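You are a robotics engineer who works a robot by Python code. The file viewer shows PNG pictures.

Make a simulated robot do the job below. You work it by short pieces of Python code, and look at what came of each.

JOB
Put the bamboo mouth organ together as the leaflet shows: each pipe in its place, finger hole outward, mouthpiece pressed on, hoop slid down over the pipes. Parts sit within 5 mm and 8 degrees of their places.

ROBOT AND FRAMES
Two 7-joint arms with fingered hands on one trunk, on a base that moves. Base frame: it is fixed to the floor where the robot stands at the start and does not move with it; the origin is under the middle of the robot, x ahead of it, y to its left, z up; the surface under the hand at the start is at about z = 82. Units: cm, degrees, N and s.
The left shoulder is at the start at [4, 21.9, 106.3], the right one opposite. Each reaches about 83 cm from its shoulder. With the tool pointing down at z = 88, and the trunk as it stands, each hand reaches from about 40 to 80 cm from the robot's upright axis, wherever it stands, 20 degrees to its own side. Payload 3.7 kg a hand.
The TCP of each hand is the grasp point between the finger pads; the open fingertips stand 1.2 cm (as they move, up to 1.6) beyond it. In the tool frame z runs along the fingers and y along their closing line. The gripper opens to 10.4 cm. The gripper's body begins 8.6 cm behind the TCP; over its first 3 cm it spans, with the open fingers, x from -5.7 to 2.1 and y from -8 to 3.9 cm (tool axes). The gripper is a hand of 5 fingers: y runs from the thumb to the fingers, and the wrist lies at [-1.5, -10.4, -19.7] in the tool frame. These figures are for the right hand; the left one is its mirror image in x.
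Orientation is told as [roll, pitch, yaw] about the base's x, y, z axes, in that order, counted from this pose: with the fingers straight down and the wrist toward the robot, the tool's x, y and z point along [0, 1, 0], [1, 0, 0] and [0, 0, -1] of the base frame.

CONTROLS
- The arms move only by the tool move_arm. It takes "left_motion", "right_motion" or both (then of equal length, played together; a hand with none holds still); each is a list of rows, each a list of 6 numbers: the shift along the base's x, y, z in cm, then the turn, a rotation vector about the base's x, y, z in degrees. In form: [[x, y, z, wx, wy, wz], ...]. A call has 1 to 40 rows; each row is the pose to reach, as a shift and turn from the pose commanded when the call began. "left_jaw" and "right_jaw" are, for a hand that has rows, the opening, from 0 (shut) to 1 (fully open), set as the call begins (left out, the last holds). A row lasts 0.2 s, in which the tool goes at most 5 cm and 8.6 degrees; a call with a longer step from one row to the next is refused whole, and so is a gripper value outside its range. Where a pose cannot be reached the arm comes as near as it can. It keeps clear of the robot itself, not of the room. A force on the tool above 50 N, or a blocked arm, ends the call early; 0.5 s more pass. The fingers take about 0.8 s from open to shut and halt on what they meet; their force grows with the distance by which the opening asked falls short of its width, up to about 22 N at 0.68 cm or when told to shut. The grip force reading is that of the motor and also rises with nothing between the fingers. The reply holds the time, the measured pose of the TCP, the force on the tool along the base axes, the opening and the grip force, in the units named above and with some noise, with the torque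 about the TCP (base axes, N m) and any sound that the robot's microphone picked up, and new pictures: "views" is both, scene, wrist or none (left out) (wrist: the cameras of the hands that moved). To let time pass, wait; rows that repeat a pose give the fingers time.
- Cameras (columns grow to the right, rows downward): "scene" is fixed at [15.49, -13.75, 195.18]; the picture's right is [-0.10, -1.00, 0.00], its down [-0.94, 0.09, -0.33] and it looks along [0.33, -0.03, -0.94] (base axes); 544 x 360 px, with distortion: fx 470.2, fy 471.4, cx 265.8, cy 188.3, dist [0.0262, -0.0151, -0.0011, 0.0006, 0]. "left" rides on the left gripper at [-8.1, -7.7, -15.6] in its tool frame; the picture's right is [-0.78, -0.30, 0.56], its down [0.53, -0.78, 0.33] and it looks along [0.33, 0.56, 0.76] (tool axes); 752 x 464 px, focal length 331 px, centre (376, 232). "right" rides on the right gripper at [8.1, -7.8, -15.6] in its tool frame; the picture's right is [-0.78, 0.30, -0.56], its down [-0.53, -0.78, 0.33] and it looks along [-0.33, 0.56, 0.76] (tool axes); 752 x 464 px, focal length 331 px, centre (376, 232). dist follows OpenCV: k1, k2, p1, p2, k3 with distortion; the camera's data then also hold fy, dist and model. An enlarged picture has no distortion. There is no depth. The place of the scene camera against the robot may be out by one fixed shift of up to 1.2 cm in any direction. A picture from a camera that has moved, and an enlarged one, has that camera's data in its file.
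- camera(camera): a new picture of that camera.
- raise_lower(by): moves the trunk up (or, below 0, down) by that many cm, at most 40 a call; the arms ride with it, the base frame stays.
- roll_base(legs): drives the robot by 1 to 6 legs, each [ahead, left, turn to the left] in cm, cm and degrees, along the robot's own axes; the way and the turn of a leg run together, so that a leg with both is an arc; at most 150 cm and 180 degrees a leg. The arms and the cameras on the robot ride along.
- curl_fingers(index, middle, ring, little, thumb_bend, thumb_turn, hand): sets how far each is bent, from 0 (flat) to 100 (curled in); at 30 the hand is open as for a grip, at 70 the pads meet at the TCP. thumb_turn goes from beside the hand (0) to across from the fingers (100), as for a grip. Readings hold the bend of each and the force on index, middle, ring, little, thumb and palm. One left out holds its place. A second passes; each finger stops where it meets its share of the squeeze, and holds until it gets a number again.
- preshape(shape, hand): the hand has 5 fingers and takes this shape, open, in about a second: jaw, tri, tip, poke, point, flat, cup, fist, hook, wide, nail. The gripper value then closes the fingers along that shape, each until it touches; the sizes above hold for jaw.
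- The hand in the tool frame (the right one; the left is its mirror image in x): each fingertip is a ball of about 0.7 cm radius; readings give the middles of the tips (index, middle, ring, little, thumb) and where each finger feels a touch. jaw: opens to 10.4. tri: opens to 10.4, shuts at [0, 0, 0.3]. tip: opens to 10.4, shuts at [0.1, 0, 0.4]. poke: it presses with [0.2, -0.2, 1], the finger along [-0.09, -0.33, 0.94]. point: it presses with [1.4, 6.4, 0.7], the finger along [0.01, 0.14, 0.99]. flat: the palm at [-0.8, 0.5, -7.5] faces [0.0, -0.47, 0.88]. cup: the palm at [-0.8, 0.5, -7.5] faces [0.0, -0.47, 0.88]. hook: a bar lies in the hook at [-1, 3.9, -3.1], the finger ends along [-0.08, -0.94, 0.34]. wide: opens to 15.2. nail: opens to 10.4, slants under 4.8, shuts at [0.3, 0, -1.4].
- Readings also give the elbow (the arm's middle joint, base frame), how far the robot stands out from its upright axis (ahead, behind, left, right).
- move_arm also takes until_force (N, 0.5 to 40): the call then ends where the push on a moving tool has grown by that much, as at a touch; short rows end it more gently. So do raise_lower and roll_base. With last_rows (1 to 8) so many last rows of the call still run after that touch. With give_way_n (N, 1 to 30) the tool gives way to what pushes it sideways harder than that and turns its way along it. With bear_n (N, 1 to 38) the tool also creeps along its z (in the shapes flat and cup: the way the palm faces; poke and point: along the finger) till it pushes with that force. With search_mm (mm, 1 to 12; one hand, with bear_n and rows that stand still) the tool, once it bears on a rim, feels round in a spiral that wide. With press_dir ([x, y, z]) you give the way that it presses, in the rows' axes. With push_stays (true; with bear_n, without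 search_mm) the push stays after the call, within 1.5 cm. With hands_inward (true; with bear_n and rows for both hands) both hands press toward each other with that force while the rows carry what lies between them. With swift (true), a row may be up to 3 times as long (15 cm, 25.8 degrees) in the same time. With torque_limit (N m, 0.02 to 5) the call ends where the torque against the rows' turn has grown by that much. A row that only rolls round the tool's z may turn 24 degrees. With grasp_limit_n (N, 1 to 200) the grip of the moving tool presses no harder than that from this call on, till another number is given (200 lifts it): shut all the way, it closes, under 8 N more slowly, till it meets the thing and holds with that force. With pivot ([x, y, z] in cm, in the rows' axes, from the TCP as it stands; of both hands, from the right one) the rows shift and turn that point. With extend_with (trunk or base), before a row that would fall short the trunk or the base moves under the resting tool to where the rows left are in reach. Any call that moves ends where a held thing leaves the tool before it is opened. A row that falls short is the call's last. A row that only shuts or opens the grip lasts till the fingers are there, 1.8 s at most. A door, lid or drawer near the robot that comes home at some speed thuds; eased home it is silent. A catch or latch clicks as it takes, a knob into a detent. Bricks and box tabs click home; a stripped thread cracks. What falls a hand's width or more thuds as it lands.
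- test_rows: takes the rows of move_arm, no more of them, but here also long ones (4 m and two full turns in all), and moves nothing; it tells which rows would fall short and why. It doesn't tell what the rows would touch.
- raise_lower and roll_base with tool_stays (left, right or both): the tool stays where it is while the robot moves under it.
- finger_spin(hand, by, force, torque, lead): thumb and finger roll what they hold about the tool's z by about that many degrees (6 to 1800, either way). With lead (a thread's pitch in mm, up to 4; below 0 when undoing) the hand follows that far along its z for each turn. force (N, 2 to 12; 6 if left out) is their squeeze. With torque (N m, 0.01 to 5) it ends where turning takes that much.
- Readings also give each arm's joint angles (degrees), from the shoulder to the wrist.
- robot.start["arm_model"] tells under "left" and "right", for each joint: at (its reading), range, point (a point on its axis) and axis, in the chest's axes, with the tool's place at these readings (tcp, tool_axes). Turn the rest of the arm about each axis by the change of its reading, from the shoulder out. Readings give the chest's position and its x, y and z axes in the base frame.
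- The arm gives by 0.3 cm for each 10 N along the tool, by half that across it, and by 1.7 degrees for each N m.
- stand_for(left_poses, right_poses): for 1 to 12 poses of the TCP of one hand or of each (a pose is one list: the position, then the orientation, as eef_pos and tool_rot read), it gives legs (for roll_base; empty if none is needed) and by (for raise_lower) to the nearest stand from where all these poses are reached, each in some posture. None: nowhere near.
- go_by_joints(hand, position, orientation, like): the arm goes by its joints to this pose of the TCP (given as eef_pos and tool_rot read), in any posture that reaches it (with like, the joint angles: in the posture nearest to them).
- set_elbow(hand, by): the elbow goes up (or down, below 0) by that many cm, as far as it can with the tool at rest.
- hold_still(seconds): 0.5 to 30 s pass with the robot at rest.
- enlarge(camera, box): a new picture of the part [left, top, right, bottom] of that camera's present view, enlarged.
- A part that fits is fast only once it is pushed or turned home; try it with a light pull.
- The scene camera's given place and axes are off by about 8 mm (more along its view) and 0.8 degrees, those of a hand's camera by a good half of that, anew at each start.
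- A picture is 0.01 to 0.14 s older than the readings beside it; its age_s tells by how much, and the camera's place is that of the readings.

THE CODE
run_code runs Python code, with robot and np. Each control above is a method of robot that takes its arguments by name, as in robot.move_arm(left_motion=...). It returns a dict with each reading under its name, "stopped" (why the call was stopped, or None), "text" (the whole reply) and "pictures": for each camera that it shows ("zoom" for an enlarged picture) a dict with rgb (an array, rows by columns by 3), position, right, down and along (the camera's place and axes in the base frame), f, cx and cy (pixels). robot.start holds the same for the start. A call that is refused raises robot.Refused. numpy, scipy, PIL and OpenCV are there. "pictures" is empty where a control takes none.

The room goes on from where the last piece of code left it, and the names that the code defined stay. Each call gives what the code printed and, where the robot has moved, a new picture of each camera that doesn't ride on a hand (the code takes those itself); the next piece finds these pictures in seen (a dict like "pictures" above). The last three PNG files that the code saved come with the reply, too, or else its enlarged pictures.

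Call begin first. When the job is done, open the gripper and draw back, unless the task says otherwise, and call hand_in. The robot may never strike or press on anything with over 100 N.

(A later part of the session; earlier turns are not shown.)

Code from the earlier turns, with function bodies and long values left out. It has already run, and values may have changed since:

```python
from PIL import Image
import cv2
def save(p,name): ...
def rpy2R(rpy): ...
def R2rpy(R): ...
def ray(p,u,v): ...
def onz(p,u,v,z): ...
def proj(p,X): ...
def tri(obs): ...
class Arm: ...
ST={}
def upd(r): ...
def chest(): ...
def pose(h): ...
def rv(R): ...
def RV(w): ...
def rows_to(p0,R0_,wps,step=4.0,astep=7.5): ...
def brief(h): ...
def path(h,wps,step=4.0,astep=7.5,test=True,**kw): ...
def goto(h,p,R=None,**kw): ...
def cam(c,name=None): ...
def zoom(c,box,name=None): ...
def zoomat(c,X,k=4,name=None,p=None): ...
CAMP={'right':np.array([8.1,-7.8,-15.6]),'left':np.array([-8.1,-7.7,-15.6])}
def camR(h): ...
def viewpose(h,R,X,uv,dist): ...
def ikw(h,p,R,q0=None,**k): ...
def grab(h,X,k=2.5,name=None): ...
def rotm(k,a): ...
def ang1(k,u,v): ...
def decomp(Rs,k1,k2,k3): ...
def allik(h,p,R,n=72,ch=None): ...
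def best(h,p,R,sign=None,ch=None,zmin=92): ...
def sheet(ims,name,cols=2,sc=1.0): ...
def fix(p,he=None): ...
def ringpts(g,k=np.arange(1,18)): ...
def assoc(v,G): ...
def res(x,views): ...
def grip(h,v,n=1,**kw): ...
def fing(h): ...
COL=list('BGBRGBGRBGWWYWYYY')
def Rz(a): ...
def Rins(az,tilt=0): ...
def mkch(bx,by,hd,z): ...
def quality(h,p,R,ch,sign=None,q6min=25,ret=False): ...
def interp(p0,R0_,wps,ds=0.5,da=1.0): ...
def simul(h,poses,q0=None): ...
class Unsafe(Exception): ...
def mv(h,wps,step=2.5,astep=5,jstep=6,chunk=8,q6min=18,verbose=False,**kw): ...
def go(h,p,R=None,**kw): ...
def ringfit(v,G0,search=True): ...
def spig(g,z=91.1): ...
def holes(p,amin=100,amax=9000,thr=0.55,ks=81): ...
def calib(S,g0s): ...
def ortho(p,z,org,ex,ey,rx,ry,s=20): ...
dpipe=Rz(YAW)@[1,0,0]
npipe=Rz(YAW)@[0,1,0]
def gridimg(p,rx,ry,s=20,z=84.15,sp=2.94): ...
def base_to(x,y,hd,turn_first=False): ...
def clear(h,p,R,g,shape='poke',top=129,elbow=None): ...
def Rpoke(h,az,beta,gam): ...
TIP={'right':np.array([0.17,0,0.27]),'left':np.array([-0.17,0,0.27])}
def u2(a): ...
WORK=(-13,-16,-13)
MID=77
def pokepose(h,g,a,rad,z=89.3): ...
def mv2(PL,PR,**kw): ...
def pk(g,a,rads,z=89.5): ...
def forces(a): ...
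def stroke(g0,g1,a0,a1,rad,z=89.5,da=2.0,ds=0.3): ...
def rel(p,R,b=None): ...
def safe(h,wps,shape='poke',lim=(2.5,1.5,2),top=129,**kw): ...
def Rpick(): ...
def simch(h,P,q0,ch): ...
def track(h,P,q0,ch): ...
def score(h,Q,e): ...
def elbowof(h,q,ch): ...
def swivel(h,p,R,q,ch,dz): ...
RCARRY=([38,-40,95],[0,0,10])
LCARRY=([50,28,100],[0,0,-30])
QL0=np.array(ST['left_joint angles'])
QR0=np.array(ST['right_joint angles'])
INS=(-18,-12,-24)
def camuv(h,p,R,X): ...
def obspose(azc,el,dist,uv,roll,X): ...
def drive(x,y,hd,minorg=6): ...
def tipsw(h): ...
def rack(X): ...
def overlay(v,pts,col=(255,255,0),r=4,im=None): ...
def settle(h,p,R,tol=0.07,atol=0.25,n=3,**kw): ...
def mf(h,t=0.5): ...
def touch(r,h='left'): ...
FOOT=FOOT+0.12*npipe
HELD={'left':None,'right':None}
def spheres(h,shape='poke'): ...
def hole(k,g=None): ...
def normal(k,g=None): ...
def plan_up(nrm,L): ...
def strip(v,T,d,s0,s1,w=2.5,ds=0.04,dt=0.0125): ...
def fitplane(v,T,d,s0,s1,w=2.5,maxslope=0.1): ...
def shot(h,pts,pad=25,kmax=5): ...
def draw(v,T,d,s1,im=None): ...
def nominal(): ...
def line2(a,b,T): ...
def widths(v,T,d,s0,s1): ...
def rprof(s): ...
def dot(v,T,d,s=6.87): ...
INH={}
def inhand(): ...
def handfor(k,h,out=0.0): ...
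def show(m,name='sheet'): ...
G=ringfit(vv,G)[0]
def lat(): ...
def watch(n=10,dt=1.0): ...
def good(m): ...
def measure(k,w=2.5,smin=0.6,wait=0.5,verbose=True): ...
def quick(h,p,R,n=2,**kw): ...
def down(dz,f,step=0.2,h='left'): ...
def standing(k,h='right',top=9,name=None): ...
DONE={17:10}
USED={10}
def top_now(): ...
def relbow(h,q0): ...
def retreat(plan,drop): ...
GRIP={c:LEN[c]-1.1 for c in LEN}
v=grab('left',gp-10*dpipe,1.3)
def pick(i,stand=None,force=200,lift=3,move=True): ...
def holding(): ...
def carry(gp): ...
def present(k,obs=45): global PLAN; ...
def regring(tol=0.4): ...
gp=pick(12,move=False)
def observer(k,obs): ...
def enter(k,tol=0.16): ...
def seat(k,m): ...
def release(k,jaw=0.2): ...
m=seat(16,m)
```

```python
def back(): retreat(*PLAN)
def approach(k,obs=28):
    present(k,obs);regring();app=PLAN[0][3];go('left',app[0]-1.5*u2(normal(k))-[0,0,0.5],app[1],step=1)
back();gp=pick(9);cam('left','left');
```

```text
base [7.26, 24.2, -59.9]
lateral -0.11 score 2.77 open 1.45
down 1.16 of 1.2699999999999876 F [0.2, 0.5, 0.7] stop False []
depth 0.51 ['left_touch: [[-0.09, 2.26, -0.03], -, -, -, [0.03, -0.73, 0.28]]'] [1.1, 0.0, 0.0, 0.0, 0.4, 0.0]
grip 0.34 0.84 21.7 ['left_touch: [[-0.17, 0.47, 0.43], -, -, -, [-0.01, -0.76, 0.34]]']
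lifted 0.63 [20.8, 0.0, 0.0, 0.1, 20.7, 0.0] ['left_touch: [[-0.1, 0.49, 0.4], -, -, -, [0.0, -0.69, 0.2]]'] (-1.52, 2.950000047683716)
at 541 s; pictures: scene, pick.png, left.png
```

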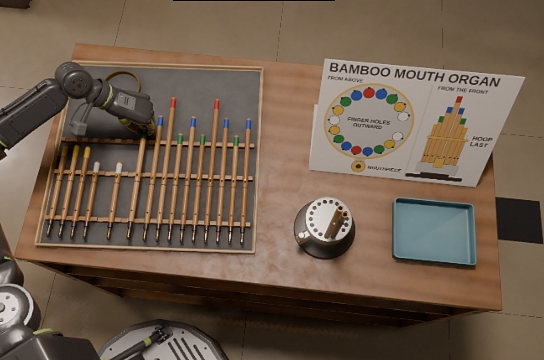

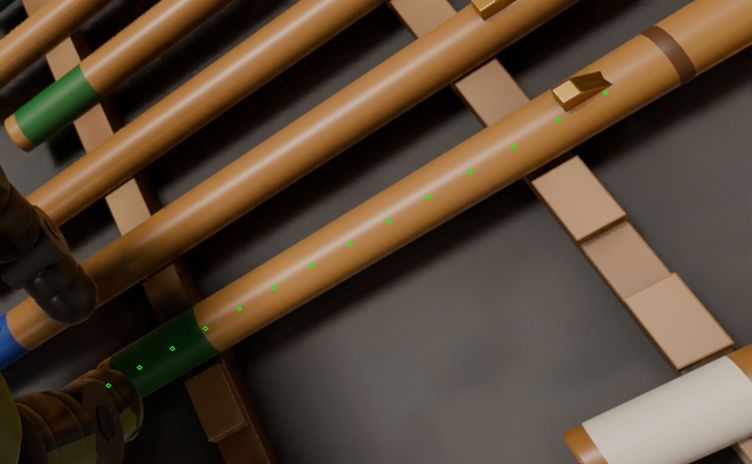

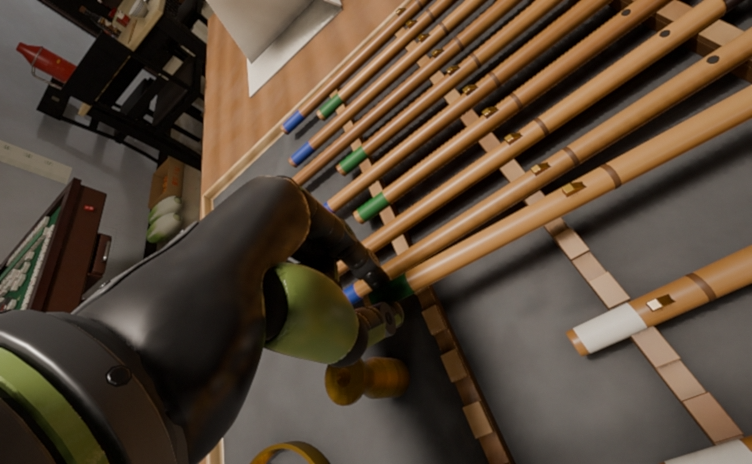

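```python
carry(gp);approach(15);m=enter(15)
```

```text
base [-18.51, -11.93, -24.2]
(22, 5, array([ 66.,  36., -34., 103.,  70., -44., -85.]), array([24., 12., 98.]), 12)
ring [  44.16  -30.76   91.55    4.08 -155.47] n 8 err 0.28
ok  rad 2.11 tan -0.29 z 1.58 tilt [-2.7  0.6] roll 3.4 sc 2.5 2.8 res 0.6 az r/l 147.9 None
ok  rad 1.03 tan -0.09 z 0.85 tilt [-0.6  0.3] roll -1.4 sc 3.0 2.9 res 0.4 az r/l 143.1 None
ok  rad -0.20 tan 0.04 z 0.49 tilt [-0.   0.2] roll 0.5 sc 3.0 2.9 res 0.4 az r/l 145.0 None
ok  rad 0.27 tan 0.03 z 0.41 tilt [ 0.4 -0.3] roll -0.6 sc 3.0 2.8 res 0.5 az r/l 143.9 None
ok  rad 0.10 tan -0.08 z 0.40 tilt [-0.  -0.3] roll 0.4 sc 3.0 2.8 res 0.6 az r/l 144.9 None
down 1.58 of 1.4963291135011105 F [0.2, 0.0, -0.6] stop False []
ok  rad 0.04 tan 0.06 z -1.03 tilt [-0.1  0.1] roll 0.2 sc 3.0 2.9 res 0.7 az r/l 144.7 None
at 574 s; pictures: scene, sheet.png
```

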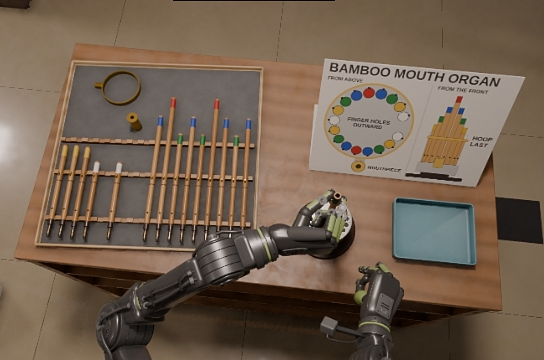

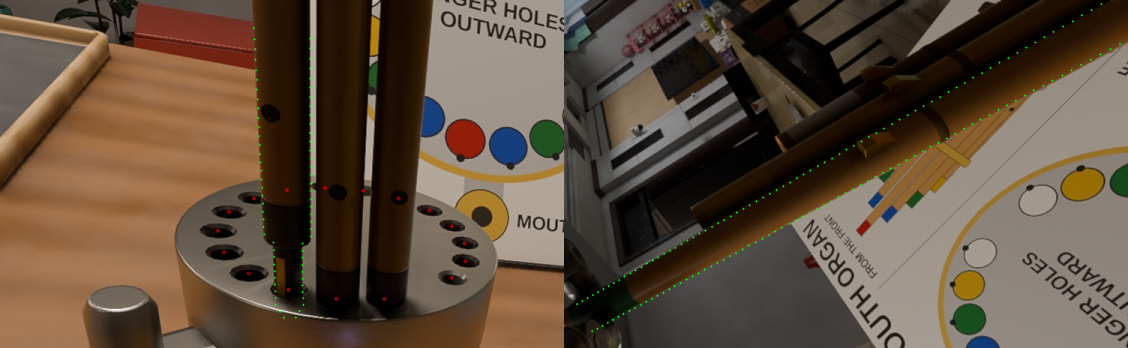

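```python
m=seat(15,m);release(15);DONE[15]=9
for k in(16,17): print(standing(k))
back();gp=pick(8);cam('left','left');
```

```text
down 1.74 of 2.216328865700561 F [0.0, -0.3, 1.7] stop True []
ok  rad -0.09 tan -0.04 z -2.92 tilt [-0.4  0. ] roll 0.5 sc 3.0 2.9 res 0.6 az r/l 145.0 None
force [0.04, -0.26, 2.53]
ok  rad -0.11 tan -0.03 z -2.93 tilt [-0.1 -0. ] roll -0.4 sc 3.0 2.9 res 0.3 az r/l 144.1 None
{'k': 15, 'score': 2.990000009536743, 'c': -0.03, 'lean': -0.0, 'roll': np.float64(-0.3), 's': 6.91, 't': 0.33}
{'k': 16, 'score': 3.0, 'c': -0.03, 'lean': -0.0, 'roll': np.float64(1.7), 's': 6.92, 't': 0.05}
{'k': 17, 'score': 3.0, 'c': -0.04, 'lean': -0.0, 'roll': np.float64(-2.4), 's': 6.92, 't': -0.17}
base [5.99, 23.91, -59.3]
lateral -0.1 score 2.81 open 1.44
down 1.30 of 1.339999999999995 F [0.3, -0.4, 0.2] stop False []
depth 0.44 [] [0.0, 0.0, 0.1, 0.0, 0.0, 0.1]
grip 0.43 0.69 23.1 ['left_touch: [[-0.08, 0.57, 0.38], -, -, -, [-0.01, -0.62, 0.34]]']
lifted 0.73 [21.6, 0.0, 0.2, 0.0, 21.7, 0.1] ['left_touch: [[-0.13, 0.59, 0.34], -, -, -, [0.04, -0.59, 0.34]]'] (-2.13, 2.9100000858306885)
at 614 s; pictures: scene, c1.png, pick.png, left.png
```

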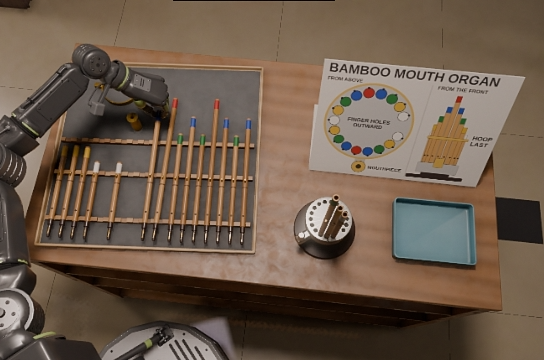

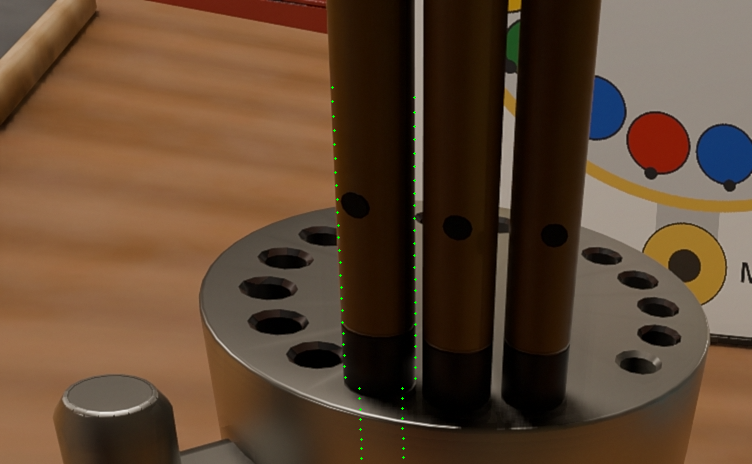

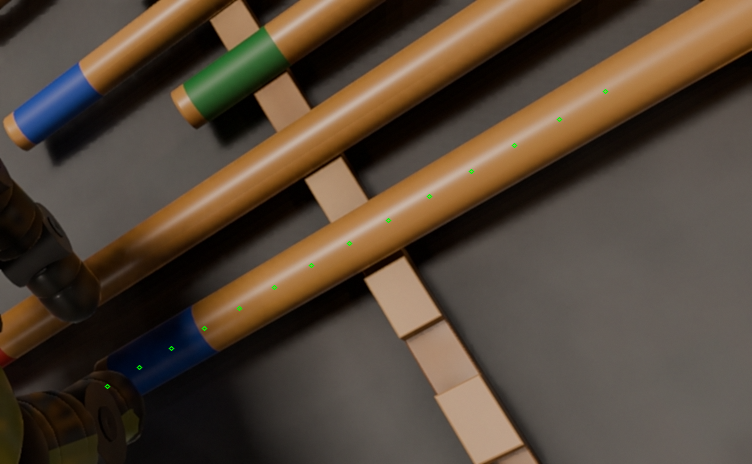

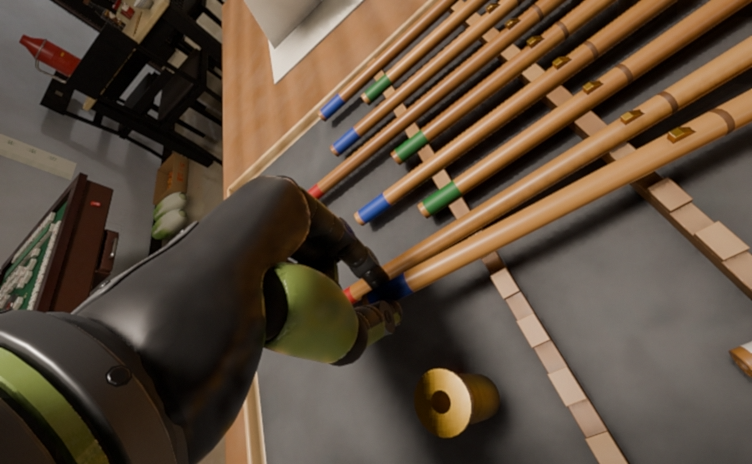

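```python
def seed():
    off,sc=lat();p,R=pose('left');L=HELD['left'];print('seed',off,sc)
    if sc>2.2:
        # the offset is a mix of sideways tilt and droop
        droop=0.0009*L*L;T=np.array([-L,off+0.5*droop,0.35+droop]);d=np.array([0,0,0.35])-T;INH['T']=T;INH['d']=d/np.linalg.norm(d)
def approach(k,obs=28):
    present(k,obs);regring();app=PLAN[0][3];go('left',app[0]-0.5*u2(normal(k))-[0,0,0.5],app[1],step=1);seed()
carry(gp);approach(14);m=enter(14)
```

```text
base [-17.66, -11.0, -24.9]
(35, 0, array([  81.,   38.,  -41.,   83.,  118.,  -50., -122.]), array([ 26.,  13., 104.]), 15)
Traceback (most recent call last):
  File "code78", line 8, in approach
    present(k,obs);regring();app=PLAN[0][3];go('left',app[0]-0.5*u2(normal(k))-[0,0,0.5],app[1],step=1);seed()
    ~~~~~~~^^^^^^^
  File "code73", line 39, in present
    safe('right',[(po+5*dirn+[-3,0,3],Ro),(po,Ro)],step=3.5,astep=7);holding()
    ~~~~^^^^^^^^^^^^^^^^^^^^^^^^^^^^^^^^^^^^^^^^^^^^^^^^^^^^^^^^^^^^
  File "code46", line 12, in safe
    return mv(h,wps,**kw)
  File "code26", line 30, in mv
    if not t.startswith('every row is in reach'): raise Unsafe(t[:400])
                                                  ^^^^^^^^^^^^^^^^^^^^^
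Unsafe: right hand would fall short: row 1, 2, 3, 4 (row 1: joint 4 at its end (1 is at the shoulder); short by 1.9 cm and 3.0 degrees; another posture of the arm reaches the last pose; with extend_with the robot looks for a place from which the rows are in reach)
right fingertips at the last pose, as now bent (base frame): [[18.5, -37.9, 95.1], [15.3, -38.1, 99.1], [13.6, -38.8, 99.1], [12.4, -39.5, 99.3
at 632 s; pictures: scene
```

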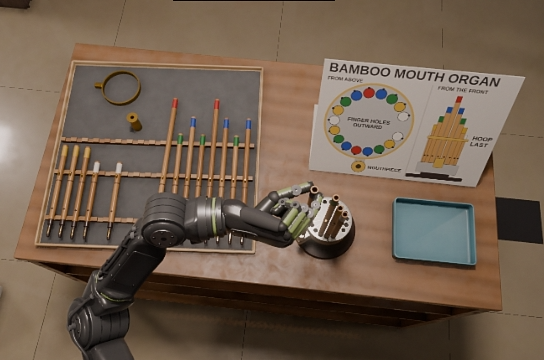

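```python
print(brief('right'),brief('left'))
def obs_path(azc,X):
    ch=chest();c0=pose('right');q0=np.array(ST['right_joint angles']);out=[]
    for roll in(0,-20,-40):
        for uv in((200,210),(230,190)):
            W=[obspose(max(205,azc),33,28,uv,0,np.r_[G[:2],92.5]+4*u2(180))]
            if azc<190: W.append(obspose((205+azc)/2,33,26,uv,roll/2,X))
            W.append(obspose(azc,33,23,uv,roll,X));P=interp(*c0,W,3,6)
            Q,e=track('right',P,q0,ch);cl=np.min([clear('right',a,b,G) for a,b in P],0)
            out.append((round(score('right',Q,e)) if cl[0]>3 and cl[1]>1.6 else -5,roll,uv,cl,W))
    out.sort(key=lambda o:-min(o[0],22)-0.02*o[1]);return out
out=obs_path(normal(14)+28,hole(14)+[0,0,1])
for o in out: print(o[:4])
```

```text
r p=[  9.94 -50.06  95.3 ] rot=[7.4, -13.2, -33.1] F=[0.0, 0.4, 0.3] open=0.0 gf=0.1 q=[57.3, 67.8, -38.7, 143.9, 51.9, -91.4, 72.4] stop=None l p=[ 39.15 -23.15 126.28] rot=[90.0, 0.0, -145.6] F=[0.1, 0.3, -1.1] open=0.72 gf=22.1 q=[85.6, 43.5, -38.4, 87.0, 119.2, -54.4, -113.9] stop=None
(6, -20, (200, 210), array([ 6.77, 12.08, 24.8 ]))
(6, -20, (230, 190), array([ 6.3 , 10.92, 24.82]))
(6, -40, (200, 210), array([ 4.28, 12.08, 24.8 ]))
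(6, -40, (230, 190), array([ 4.22, 10.92, 24.82]))
(3, 0, (230, 190), array([ 7.58, 10.63, 24.82]))
(1, 0, (200, 210), array([ 8.2 , 11.84, 24.8 ]))
at 632 s; pictures: none, as the robot has not moved
```

```python
def goto_obs(k,obs=28,choice=None):
    global OBSW
    out=obs_path(normal(k)+obs,hole(k)+[0,0,1]);o=out[0];print('obs',o[:4])
    if o[0]<0: raise Unsafe('no observer path')
    OBSW=o[4];safe('right',OBSW,step=3,astep=6)
def present(k,obs=28):
    L=HELD['left'];*plan,out=plan_up(normal(k),L);out.sort(key=lambda o:-o[0]+0.15*abs(o[1]-8));print(out[0]);drop=out[0][1]
    if out[0][0]<8: print(out);raise Unsafe('no good arm path')
    mid,m2,pre,app=plan[:4];global PLAN;PLAN=(plan,drop)
    safe('left',[mid],'tri',step=3,astep=6)
    if drop: upd(robot.set_elbow(hand='left',by=-drop))
    safe('left',[m2,pre],'tri',step=3,astep=6);holding()
    safe('left',[app],'tri',lim=(1.0,1.5,2));goto_obs(k,obs);holding()
def retreat(plan,drop):
    mid,m2,pre,app=plan[:4]
    safe('right',OBSW[-2::-1]+[rel(*RCARRY)],step=3.5,astep=7);relbow('right',QR0)
    safe('left',[app,pre,m2,mid],'tri',lim=(1.0,1.5,2),step=3,astep=6)
    if drop: upd(robot.set_elbow(hand='left',by=drop))
    safe('left',[rel(*LCARRY)],'tri',step=3,astep=6);relbow('left',QL0)
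goto_obs(14);print(brief('right'));regring();app=PLAN[0][3];go('left',app[0]-0.5*u2(normal(14))-[0,0,0.5],app[1],step=1);seed()
m=enter(14)
```

```text
obs (6, -20, (200, 210), array([ 6.77, 12.08, 24.8 ]))
r p=[ 32.   -33.27  95.26] rot=[8.3, -32.4, -43.4] F=[-0.3, -0.8, 0.0] open=0.0 gf=0.1 q=[64.6, 6.8, -65.4, 108.1, -6.4, -109.8, 75.7] stop=None
ring [  44.06  -30.67   91.55    4.08 -155.39] n 9 err 0.77
seed -1.39 2.809999942779541
ok  rad 2.63 tan -0.76 z 1.67 tilt [-2.5  0.9] roll -0.2 sc 3.0 2.8 res 0.6 az r/l 124.4 None
ok  rad 1.10 tan -0.49 z 0.78 tilt [-1.2 -0.1] roll 0.9 sc 3.0 2.8 res 0.1 az r/l 125.5 None
ok  rad 0.07 tan 0.08 z 0.53 tilt [0.3 0.2] roll 0.5 sc 3.0 2.9 res 0.3 az r/l 125.1 None
down 1.72 of 1.633551453397351 F [-0.1, 0.0, -0.5] stop False []
ok  rad -0.26 tan -0.13 z -1.15 tilt [-0.3  0.5] roll 0.4 sc 3.0 2.9 res 0.2 az r/l 125.0 None
at 645 s; pictures: scene, sheet.png
```

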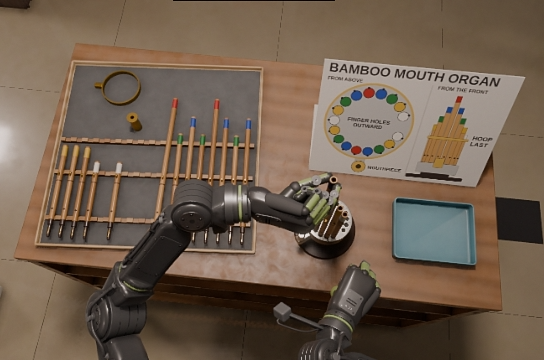

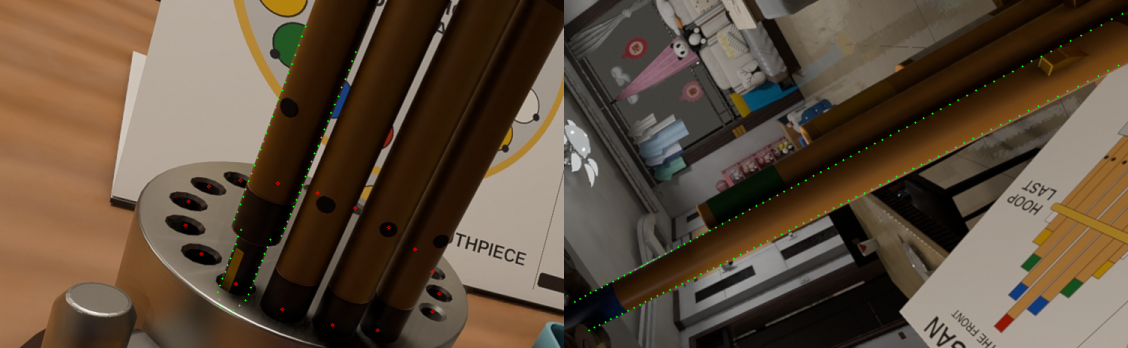

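```python
m=seat(14,m);release(14);DONE[14]=8
for k in(15,16): print(standing(k))
back();print(brief('left'),brief('right'))
z=zoom('scene',[280,160,380,265],'s1')
```

```text
ok  rad -0.01 tan -0.01 z -0.99 tilt [-0.2 -0.1] roll 1.1 sc 3.0 2.9 res 0.4 az r/l 125.7 None
down 2.08 of 2.258782941137895 F [0.3, 0.1, 2.3] stop True []
ok  rad -0.26 tan -0.27 z -3.01 tilt [-0.5 -0. ] roll -0.1 sc 3.0 2.9 res 0.9 az r/l 124.5 None
force [0.13, 0.22, 1.72]
ok  rad -0.34 tan -0.32 z -3.05 tilt [-0.3  0.1] roll 0.5 sc 3.0 2.9 res 1.1 az r/l 125.1 None
{'k': 14, 'score': 2.9800000190734863, 'c': 0.1, 'lean': 0.5, 'roll': np.float64(0.7), 's': 6.95, 't': 0.32}
{'k': 15, 'score': 3.0, 'c': 0.1, 'lean': -0.0, 'roll': np.float64(0.4), 's': 6.95, 't': 0.07}
{'k': 16, 'score': 2.990000009536743, 'c': 0.1, 'lean': -0.0, 'roll': np.float64(1.1), 's': 6.95, 't': -0.21}
l p=[39.7  -6.8  99.98] rot=[-0.2, 0.0, -54.9] F=[0.0, -0.8, -0.4] open=1.92 gf=0.2 q=[92.0, 64.8, -68.7, 101.7, 91.1, -75.7, 7.6] stop=None r p=[ -0.07 -63.28  94.97] rot=[0.3, 0.1, -15.1] F=[-0.2, -0.8, -0.4] open=0.0 gf=0.0 q=[55.8, 103.1, -44.9, 123.3, 93.0, -59.8, 16.4] stop=None
at 671 s; pictures: scene, sheet.png, c1.png, s1.png
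```

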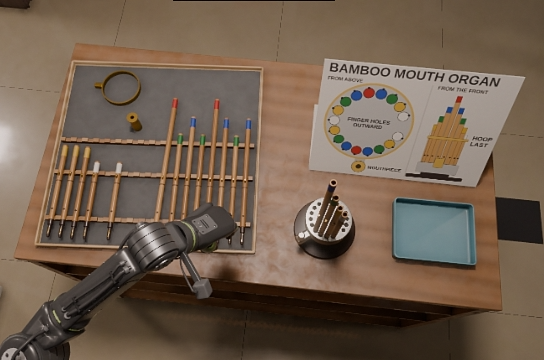

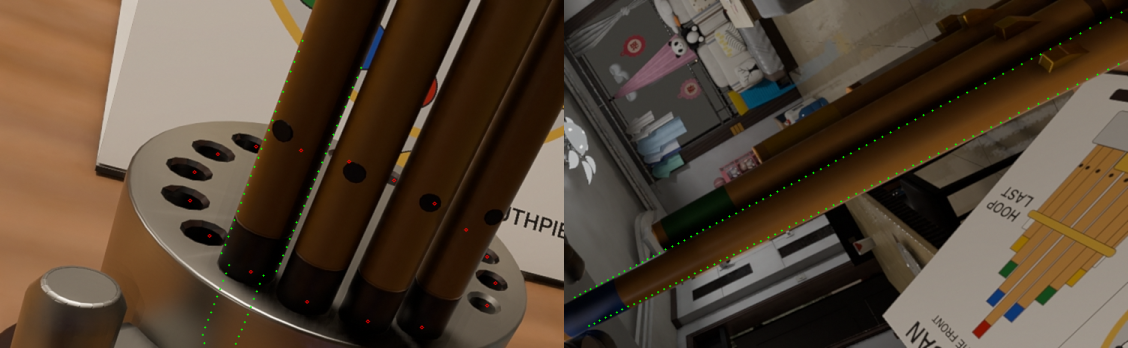

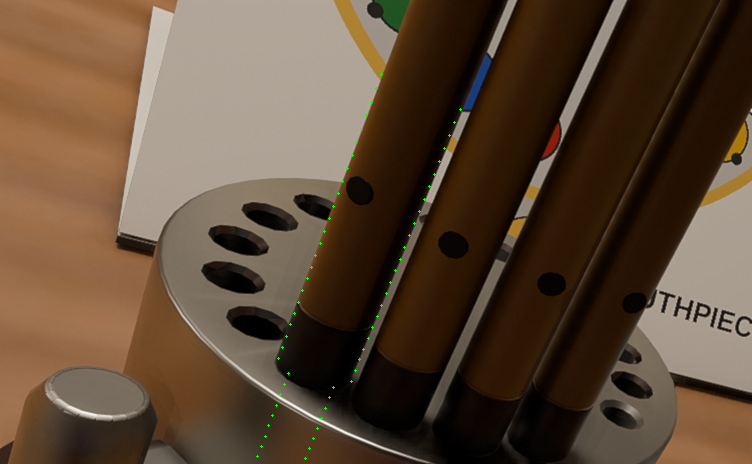

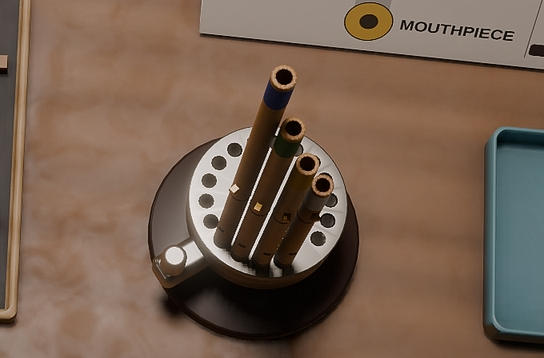

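```python
def bracket_clear(h,p,R,g):
    S=spheres(h,'poke');S=np.vstack([S,[(0.3*(1 if h=='right' else -1),-3.6,-3,1.2),(0,0,0.27,0.8),(0,0.6,-1.2,0.9)]]);X=p+S[:,:3]@R.T
    B=np.array([np.r_[g[:2],z]+r*u2(g[4]-90) for r,z in((5.6,88.2),(6.5,88.2),(7.3,88.2),(7.08,90.2))])
    return (np.linalg.norm(X[:,None]-B[None],axis=2)-S[:,3:4]-1.05).min()
def ringupd(dth=0,hands=('right','left')):
    g0=G.copy();g0[4]+=dth;res_=[]
    for h in hands:
        v=grab(h,G[:3],2.2)
        try:
            g,miss,e=ringfit(v,g0);print(h,g,'n',len(v['k']),'gap seen' if 0 in miss else 'GAP?',round(e,2))
            if e<1.6 and len(v['k'])>=4 and 0 in miss and np.linalg.norm(g[:2]-G[:2])<1.5: res_.append(g)
        except Exception as ex: print(h,'ring fit failed')
    Image.fromarray(np.asarray(v['full']['rgb']).astype(np.uint8)).save('c1.png')
    if not res_: raise Unsafe('ring lost')
    G[:]=np.mean(res_,0)
def both_to(a,rad,z,step=1.5):
    for h in('left','right'): safe(h,[pokepose(h,G,a,rad,z)],lim=(0.7,1.5,2),step=step)
def turn(a0,a1,goal=None):
    for h in('left','right'):
        c=bracket_clear(h,*pokepose(h,G,a0,5.7,89.5),G);g=G.copy();g[4]+=a1-a0;c2=min(bracket_clear(h,*pokepose(h,g,a1,r_,89.5),g) for r_ in(5.7,7,9))
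        print(h,'bracket clearance',round(c,2),round(c2,2))
        if min(c,c2)<0.25: raise Unsafe('bracket')
    both_to(a0,11.5,96,2.5);both_to(a0,10,89.6);both_to(a0,7.3,89.5,1);ringupd()
    pk(G,a0,[6.9,6.5,6.2,6.0]);rad=6.0
    for it in range(6):
        rad-=0.15;pk(G,a0,[rad+0.07,rad]);s=forces(a0);fl=np.array(ST['left_mean force'])@u2(a0);fr=np.array(ST['right_mean force'])@u2(a0+180)
        if min(fl,fr)>8.5 or max(fl,fr)>14: break
    print(round(rad,2),s)
    g1=G.copy() if goal is None else np.array(goal)
    stroke(G,g1,a0,a1,rad,da=1.5,ds=0.2);print(forces(a1));G[:2]=g1[:2]
    pk(G,a1,[rad+0.15,rad+0.3,rad+0.5,6.4,7,8,9]);ringupd(a1-a0)
    both_to(a1,11.5,96,2)
def to_turning():
    print(drive(*WORK));grip('left',1.0);upd(robot.preshape(shape='poke',hand='left'));upd(robot.hold_still(seconds=0.5));fing('left')
    safe('left',[pokepose('left',G,77,20,101)]);safe('right',[pokepose('right',G,70,17,99)]);print(brief('left'),brief('right'))
def from_turning():
    safe('left',[pokepose('left',G,77,13,97),pokepose('left',G,77,20,101),rel(*LCARRY)]);safe('right',[pokepose('right',G,70,13,97),pokepose('right',G,70,17,99),rel(*RCARRY)])
    relbow('left',QL0);relbow('right',QR0)
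    upd(robot.preshape(shape='tip',hand='left'));upd(robot.hold_still(seconds=0.7));grip('left',0.3);fing('left');print(brief('left'),brief('right'))
to_turning();turn(64,37)
```

```text
[-12.87, -16.21, -13.0]
poke 0.0 [71.0, 93.0, 95.0, 96.0, 100.0, 100.0] [[-0.2, 0.16, 0.32], [0.92, -0.38, -4.72], [2.55, -0.73, -5.46], [3.77, -0.74, -6.11], [-0.58, -0.19, -4.1]] [0.1, 0.0, 0.0, 0.0, 0.1, 0.0]
l p=[ 48.54 -10.85 101.02] rot=[-45.0, 11.6, 12.8] F=[0.0, 0.1, -0.2] open=0.0 gf=0.0 q=[85.7, 55.2, -68.2, 99.1, 74.6, -63.3, 90.2] stop=None r p=[ 38.14 -46.92  99.12] rot=[45.2, 11.6, -43.2] F=[-0.4, -0.7, 0.2] open=0.0 gf=0.0 q=[64.0, 50.1, -42.1, 108.2, 59.6, -77.5, 95.4] stop=None
left bracket clearance 1.06 0.8
right bracket clearance 8.5 8.52
right [  44.18  -30.71   91.55    4.08 -155.36] n 11 gap seen 0.55
left [  44.46  -30.76   91.55    4.08 -155.14] n 11 gap seen 0.45
5.4 L rad 13.7 tan 4.5 z 0.9 | R rad 14.6 tan -0.9 z 1.4 tips [-0.2, 0.19, 0.45] [0.18, 0.05, 0.34]
L rad 18.4 tan 4.3 z 0.7 | R rad 16.6 tan 3.5 z -0.1 tips [-0.23, 0.38, 0.38] [0.33, -0.11, 0.27]
right [  44.35  -31.01   91.55    4.08 -182.63] n 11 gap seen 0.42
left [  44.34  -30.94   91.55    4.08 -182.56] n 8 gap seen 0.17
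at 715 s; pictures: scene, c1.png
```

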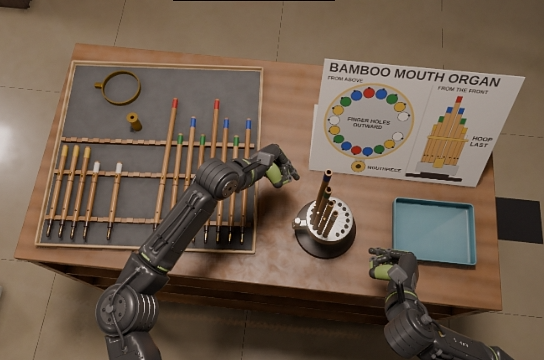

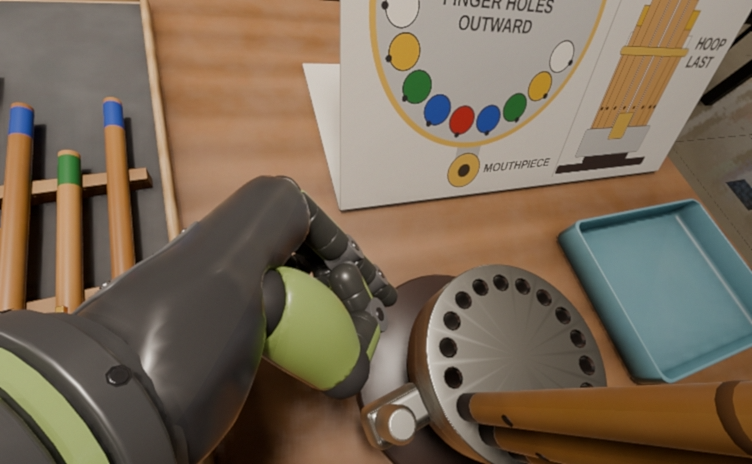

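```python
for h in('left','right'):
    print(h,[(a,round(float(np.linalg.norm((pokepose(h,G,a,5.4,89.5)[0]+pokepose(h,G,a,5.4,89.5)[1]@CAMP[h]-G[:3])[:2])),1)) for a in(37,50,77,100,114)])
both_to(77,12,96.5,2.5)
turn(113,62)
```

```text
left [(37, 9.7), (50, 10.1), (77, 10.7), (100, 11.2), (114, 11.4)]
right [(37, 11.5), (50, 11.3), (77, 10.7), (100, 10.2), (114, 9.8)]
left bracket clearance 0.51 1.01
right bracket clearance 9.33 9.35
right [  44.32  -30.89   91.55    4.08 -182.69] n 13 gap seen 0.5
left [  44.45  -30.86   91.55    4.08 -183.69] n 3 gap seen 0.68
5.55 L rad 15.0 tan 3.4 z 1.2 | R rad 10.2 tan -0.8 z 3.3 tips [-0.24, -0.04, 0.31] [0.24, 0.22, 0.44]
L rad 12.8 tan 6.0 z -0.4 | R rad 10.4 tan -0.2 z 3.2 tips [-0.28, 0.26, 0.4] [0.2, -0.04, 0.24]
right [  44.35  -30.62   91.55    4.08 -234.38] n 12 gap seen 0.29
left [  44.58  -30.48   91.55    4.08 -234.23] n 3 gap seen 0.21
at 748 s; pictures: scene, c1.png
```

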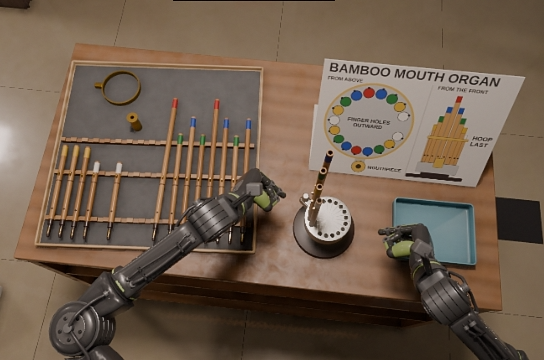

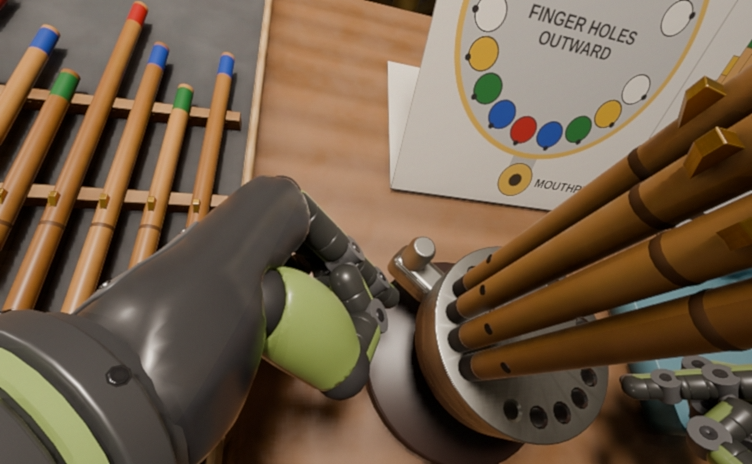

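```python
def pokepose(h,g,a,rad,z=89.3):
    if h=='left': R=Rpoke(h,MID+180-12+(a-MID)*0.6,40,-132);c=a
    else: R=Rpoke(h,MID+12+(a-MID)*0.6,40,132);c=a+180
    return np.r_[g[:2],z]+rad*u2(c)-R@TIP[h],R
for h in('left','right'):
    print(h,[(a,round(float(np.linalg.norm((pokepose(h,G,a,5.4,89.5)[0]+pokepose(h,G,a,5.4,89.5)[1]@CAMP[h]-G[:3])[:2])),1),clear(h,*pokepose(h,G,a,5.6,89.5),G).round(1)) for a in(37,77,114)])
turn(88,66);from_turning();print(G,[round(normal(k)) for k in(1,2,3,4)])
```

```text
left [(37, 8.4, array([ 0.7,  5.6, 10.2])), (77, 9.3, array([ 1.6,  5.6, 15. ])), (114, 9.9, array([ 2. ,  5.6, 19.3]))]
right [(37, 10.0, array([ 2. ,  5.6, 19.7])), (77, 9.3, array([ 1.6,  5.6, 14.9])), (114, 8.5, array([ 0.8,  5.6, 10.6]))]
left bracket clearance 3.4 3.4
right bracket clearance 8.48 8.49
right [  44.33  -30.53   91.55    4.08 -234.24] n 12 gap seen 0.15
left [  44.67  -30.58   91.55    4.08 -234.56] n 8 gap seen 0.7
5.4 L rad 13.9 tan -2.5 z -0.7 | R rad 11.7 tan -2.8 z 0.6 tips [-0.15, 0.0, 0.32] [0.23, 0.18, 0.3]
L rad 20.5 tan 4.2 z -1.2 | R rad 22.9 tan 3.6 z -2.6 tips [-0.29, 0.06, 0.32] [0.22, -0.13, 0.31]
right [  44.43  -30.26   91.55    4.08 -259.7 ] n 13 gap seen 0.48
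left [  44.7   -30.25   91.55    4.08 -259.66] n 8 gap seen 0.49
tip 3.15 [57.0, 93.0, 95.0, 96.0, 58.0, 100.0] [[0.02, 2.33, 0.43], [0.92, -0.38, -4.72], [2.55, -0.73, -5.46], [3.61, -0.77, -6.17], [0.07, -2.45, 0.29]] [0.0, 0.1, 0.0, 0.0, 0.1, 0.0]
l p=[ 42.23  -0.03 100.12] rot=[-0.1, -0.3, -43.0] F=[-0.5, 0.6, -0.1] open=3.15 gf=0.0 q=[97.2, 66.1, -77.4, 102.4, 92.4, -71.1, 7.7] stop=None r p=[ 15.37 -63.79  94.94] rot=[0.4, -0.1, -2.9] F=[-0.1, -0.7, -0.8] open=0.0 gf=0.0 q=[59.8, 101.8, -50.4, 122.8, 91.0, -59.1, 16.1] stop=None
[  44.57  -30.26   91.55    4.08 -259.68] [120, 140, 160, 180]
at 788 s; pictures: scene, c1.png
```

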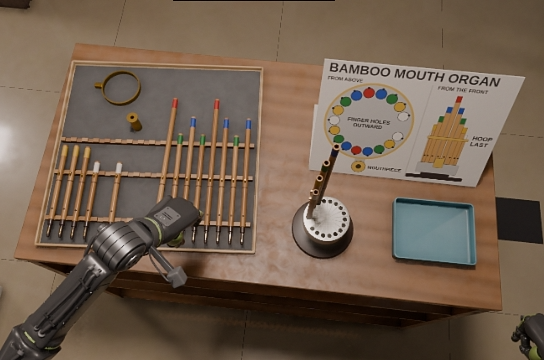

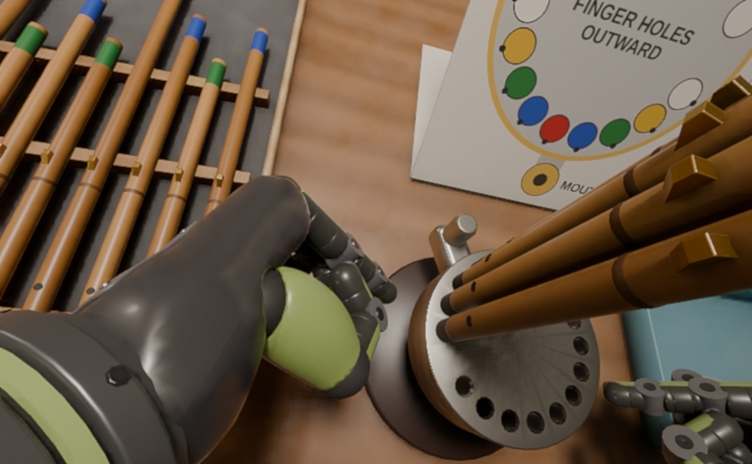

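```python
def pokepose(h,g,a,rad,z=89.3):
    if h=='left': R=Rpoke(h,MID+180-12+(a-MID)*0.6,40,-119);c=a
    else: R=Rpoke(h,MID+12+(a-MID)*0.6,40,119);c=a+180
    return np.r_[g[:2],z]+rad*u2(c)-R@TIP[h],R
for h in('left','right'):
    print(h,[(a,round(float(np.linalg.norm((pokepose(h,G,a,5.4,89.5)[0]+pokepose(h,G,a,5.4,89.5)[1]@CAMP[h]-G[:3])[:2])),1),clear(h,*pokepose(h,G,a,5.6,89.5),G).round(1)) for a in(37,77,114)])
gp=pick(11);carry(gp);approach(1,35);m=enter(1)
```

```text
left [(37, 11.0, array([1.8, 5.4, 9.7])), (77, 12.0, array([ 2.1,  5.4, 14.6])), (114, 12.8, array([ 2. ,  5.4, 18.8]))]
right [(37, 12.9, array([ 2. ,  5.4, 19.1])), (77, 12.0, array([ 2.1,  5.4, 14.4])), (114, 11.1, array([1.8, 5.4, 9.9]))]
base [5.97, 23.85, -47.6]
lateral 0.1 score 2.81 open 1.44
down 1.32 of 1.339999999999995 F [-0.1, 0.2, -0.2] stop False []
depth 0.42 [] [0.0, 0.0, 0.0, 0.0, 0.0, 0.1]
grip 0.43 0.81 21.8 ['left_touch: [[-0.17, 0.68, 0.26], -, -, -, [0.07, -0.6, 0.3]]']
lifted 0.79 [20.2, 0.1, 0.1, 0.0, 20.3, 0.1] ['left_touch: [[-0.13, 0.72, 0.45], -, -, -, [-0.04, -0.53, 0.31]]'] (-0.58, 2.740000009536743)
base [-17.84, -12.46, -23.8]
(34, 10, array([  50.,   22.,   -9.,   84.,  101.,  -71., -136.]), array([21.,  7., 91.]), 9)
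obs (16, -40, (200, 210), array([ 3.78, 12.04, 24.53]))
ring [  44.3   -30.13   91.55    4.08 -259.73] n 12 err 0.68
seed -0.44 2.819999933242798
ok  rad 3.05 tan 0.17 z 1.60 tilt [-1.2  2. ] roll 5.3 sc 3.0 2.8 res 0.1 az r/l 128.2 123.5
ok  rad 1.35 tan -0.09 z 0.78 tilt [-0.2 -0.4] roll -1.1 sc 2.9 3.0 res 0.6 az r/l 122.4 116.7
ok  rad 0.10 tan 0.13 z 0.51 tilt [0.3 0.2] roll -0.3 sc 2.9 2.9 res 1.2 az r/l 124.7 115.9
ok  rad 0.02 tan 0.09 z 0.47 tilt [0.2 0.1] roll -0.9 sc 3.0 2.9 res 1.3 az r/l 122.8 116.6
down 1.54 of 1.5735465137411553 F [-0.4, 0.9, -0.2] stop False []
ok  rad -0.20 tan -0.08 z -1.15 tilt [-0.4  0.4] roll -0.4 sc 3.0 2.9 res 0.3 az r/l 122.8 117.4
at 835 s; pictures: scene, pick.png, sheet.png
```

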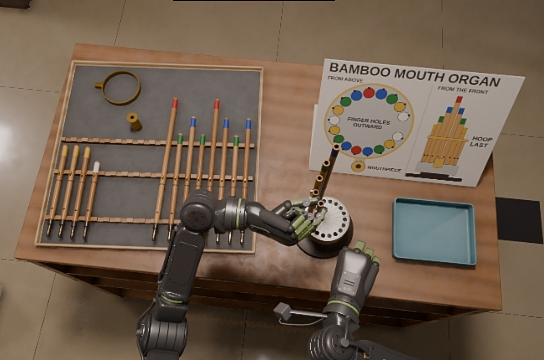

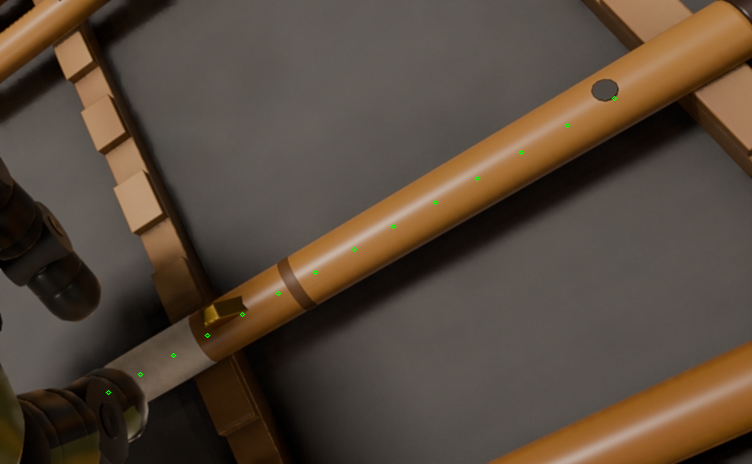

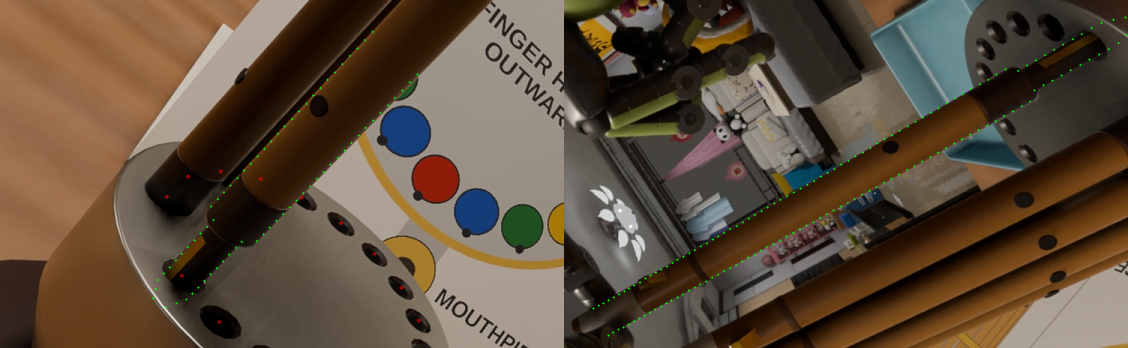

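```python
m=seat(1,m);release(1,0.14);DONE[1]=11
for k in(17,16,15): print(k,standing(k,'left'))
back();gp=pick(14)
```

```text
ok  rad 0.00 tan 0.07 z -1.02 tilt [-0.2  0.1] roll 0.9 sc 3.0 2.9 res 1.5 az r/l 123.5 119.2
down 1.98 of 2.229744189431088 F [1.0, -0.4, 1.8] stop True []
ok  rad -0.26 tan -0.08 z -3.02 tilt [-0.4  0.8] roll -0.5 sc 3.0 2.8 res 1.0 az r/l 123.0 117.1
force [-0.12, -0.28, 1.64]
ok  rad -0.29 tan -0.10 z -3.02 tilt [-0.2  0.5] roll -0.3 sc 3.0 2.9 res 0.9 az r/l 121.6 118.7
{'k': 1, 'score': 2.9600000381469727, 'c': -0.05, 'lean': 0.5, 'roll': np.float64(2.3), 's': 6.9, 't': 0.37}
17 {'k': 17, 'score': 3.0, 'c': 0.15, 'lean': -0.0, 'roll': np.float64(7.8), 's': 6.8, 't': 0.19}
16 {'k': 16, 'score': 2.950000047683716, 'c': 0.21, 'lean': -0.0, 'roll': np.float64(25.2), 's': 6.81, 't': 0.24}
15 {'k': 15, 'score': 2.859999895095825, 'c': -0.59, 'lean': -0.0, 'roll': np.float64(39.9), 's': 6.59, 't': 0.3}
base [6.37, 24.03, -47.5]
lateral 0.01 score 2.88 open 1.39
down 1.41 of 1.319999999999999 F [-0.2, -0.2, -0.5] stop False []
depth 0.31 [] [0.0, 0.0, 0.1, 0.0, 0.0, 0.0]
grip 0.33 0.5 22.1 ['left_touch: [[-0.05, 0.61, 0.39], -, -, -, [0.05, -0.6, 0.29]]']
lifted 0.44 [20.8, 0.0, 0.1, 0.0, 20.9, 0.0] ['left_touch: [[-0.14, 0.64, 0.42], -, -, -, [-0.01, -0.54, 0.25]]'] (-1.13, 2.940000057220459)
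at 876 s; pictures: scene, sheet.png, c1.png, pick.png
```

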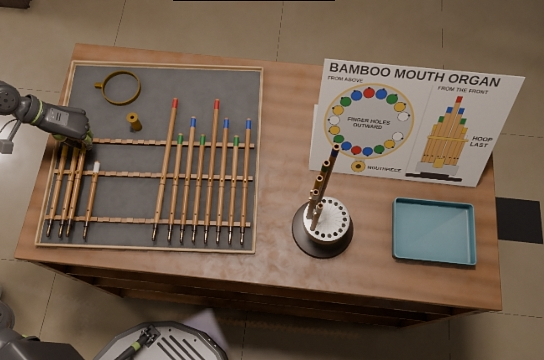

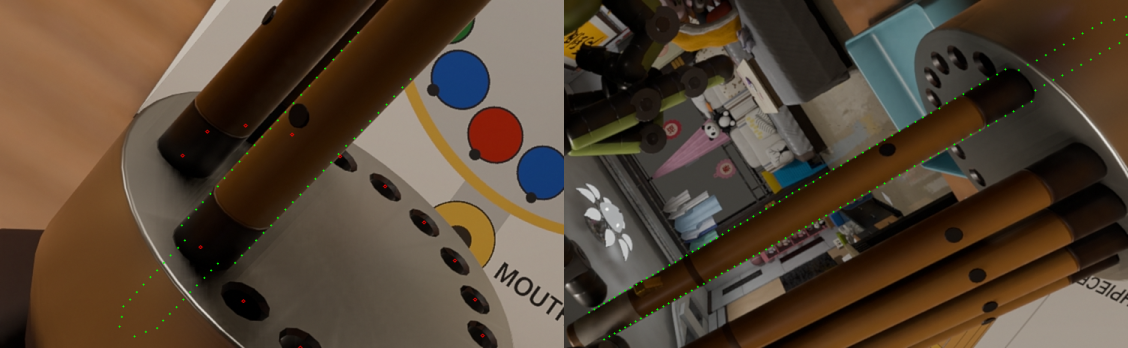

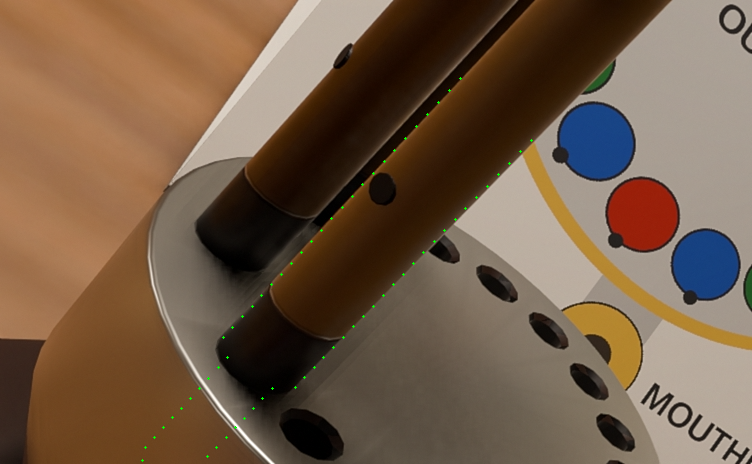

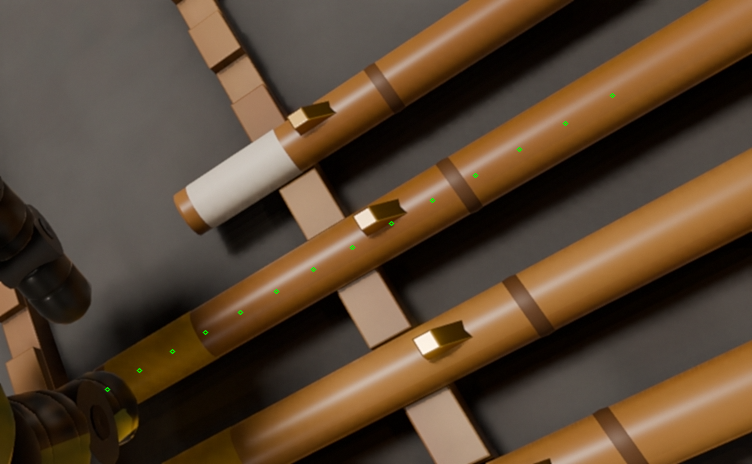

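```python
z=zoom('scene',[285,140,375,240],'s1')
im=np.ascontiguousarray(z['rgb']).astype(np.uint8).copy();im=cv2.resize(np.clip(im*1.6,0,255).astype(np.uint8),None,fx=2,fy=2,interpolation=cv2.INTER_CUBIC);Image.fromarray(im).save('s1.png')
save(m['vl'],'left.png')
```

```text
at 876 s; pictures: s1.png, left.png
```

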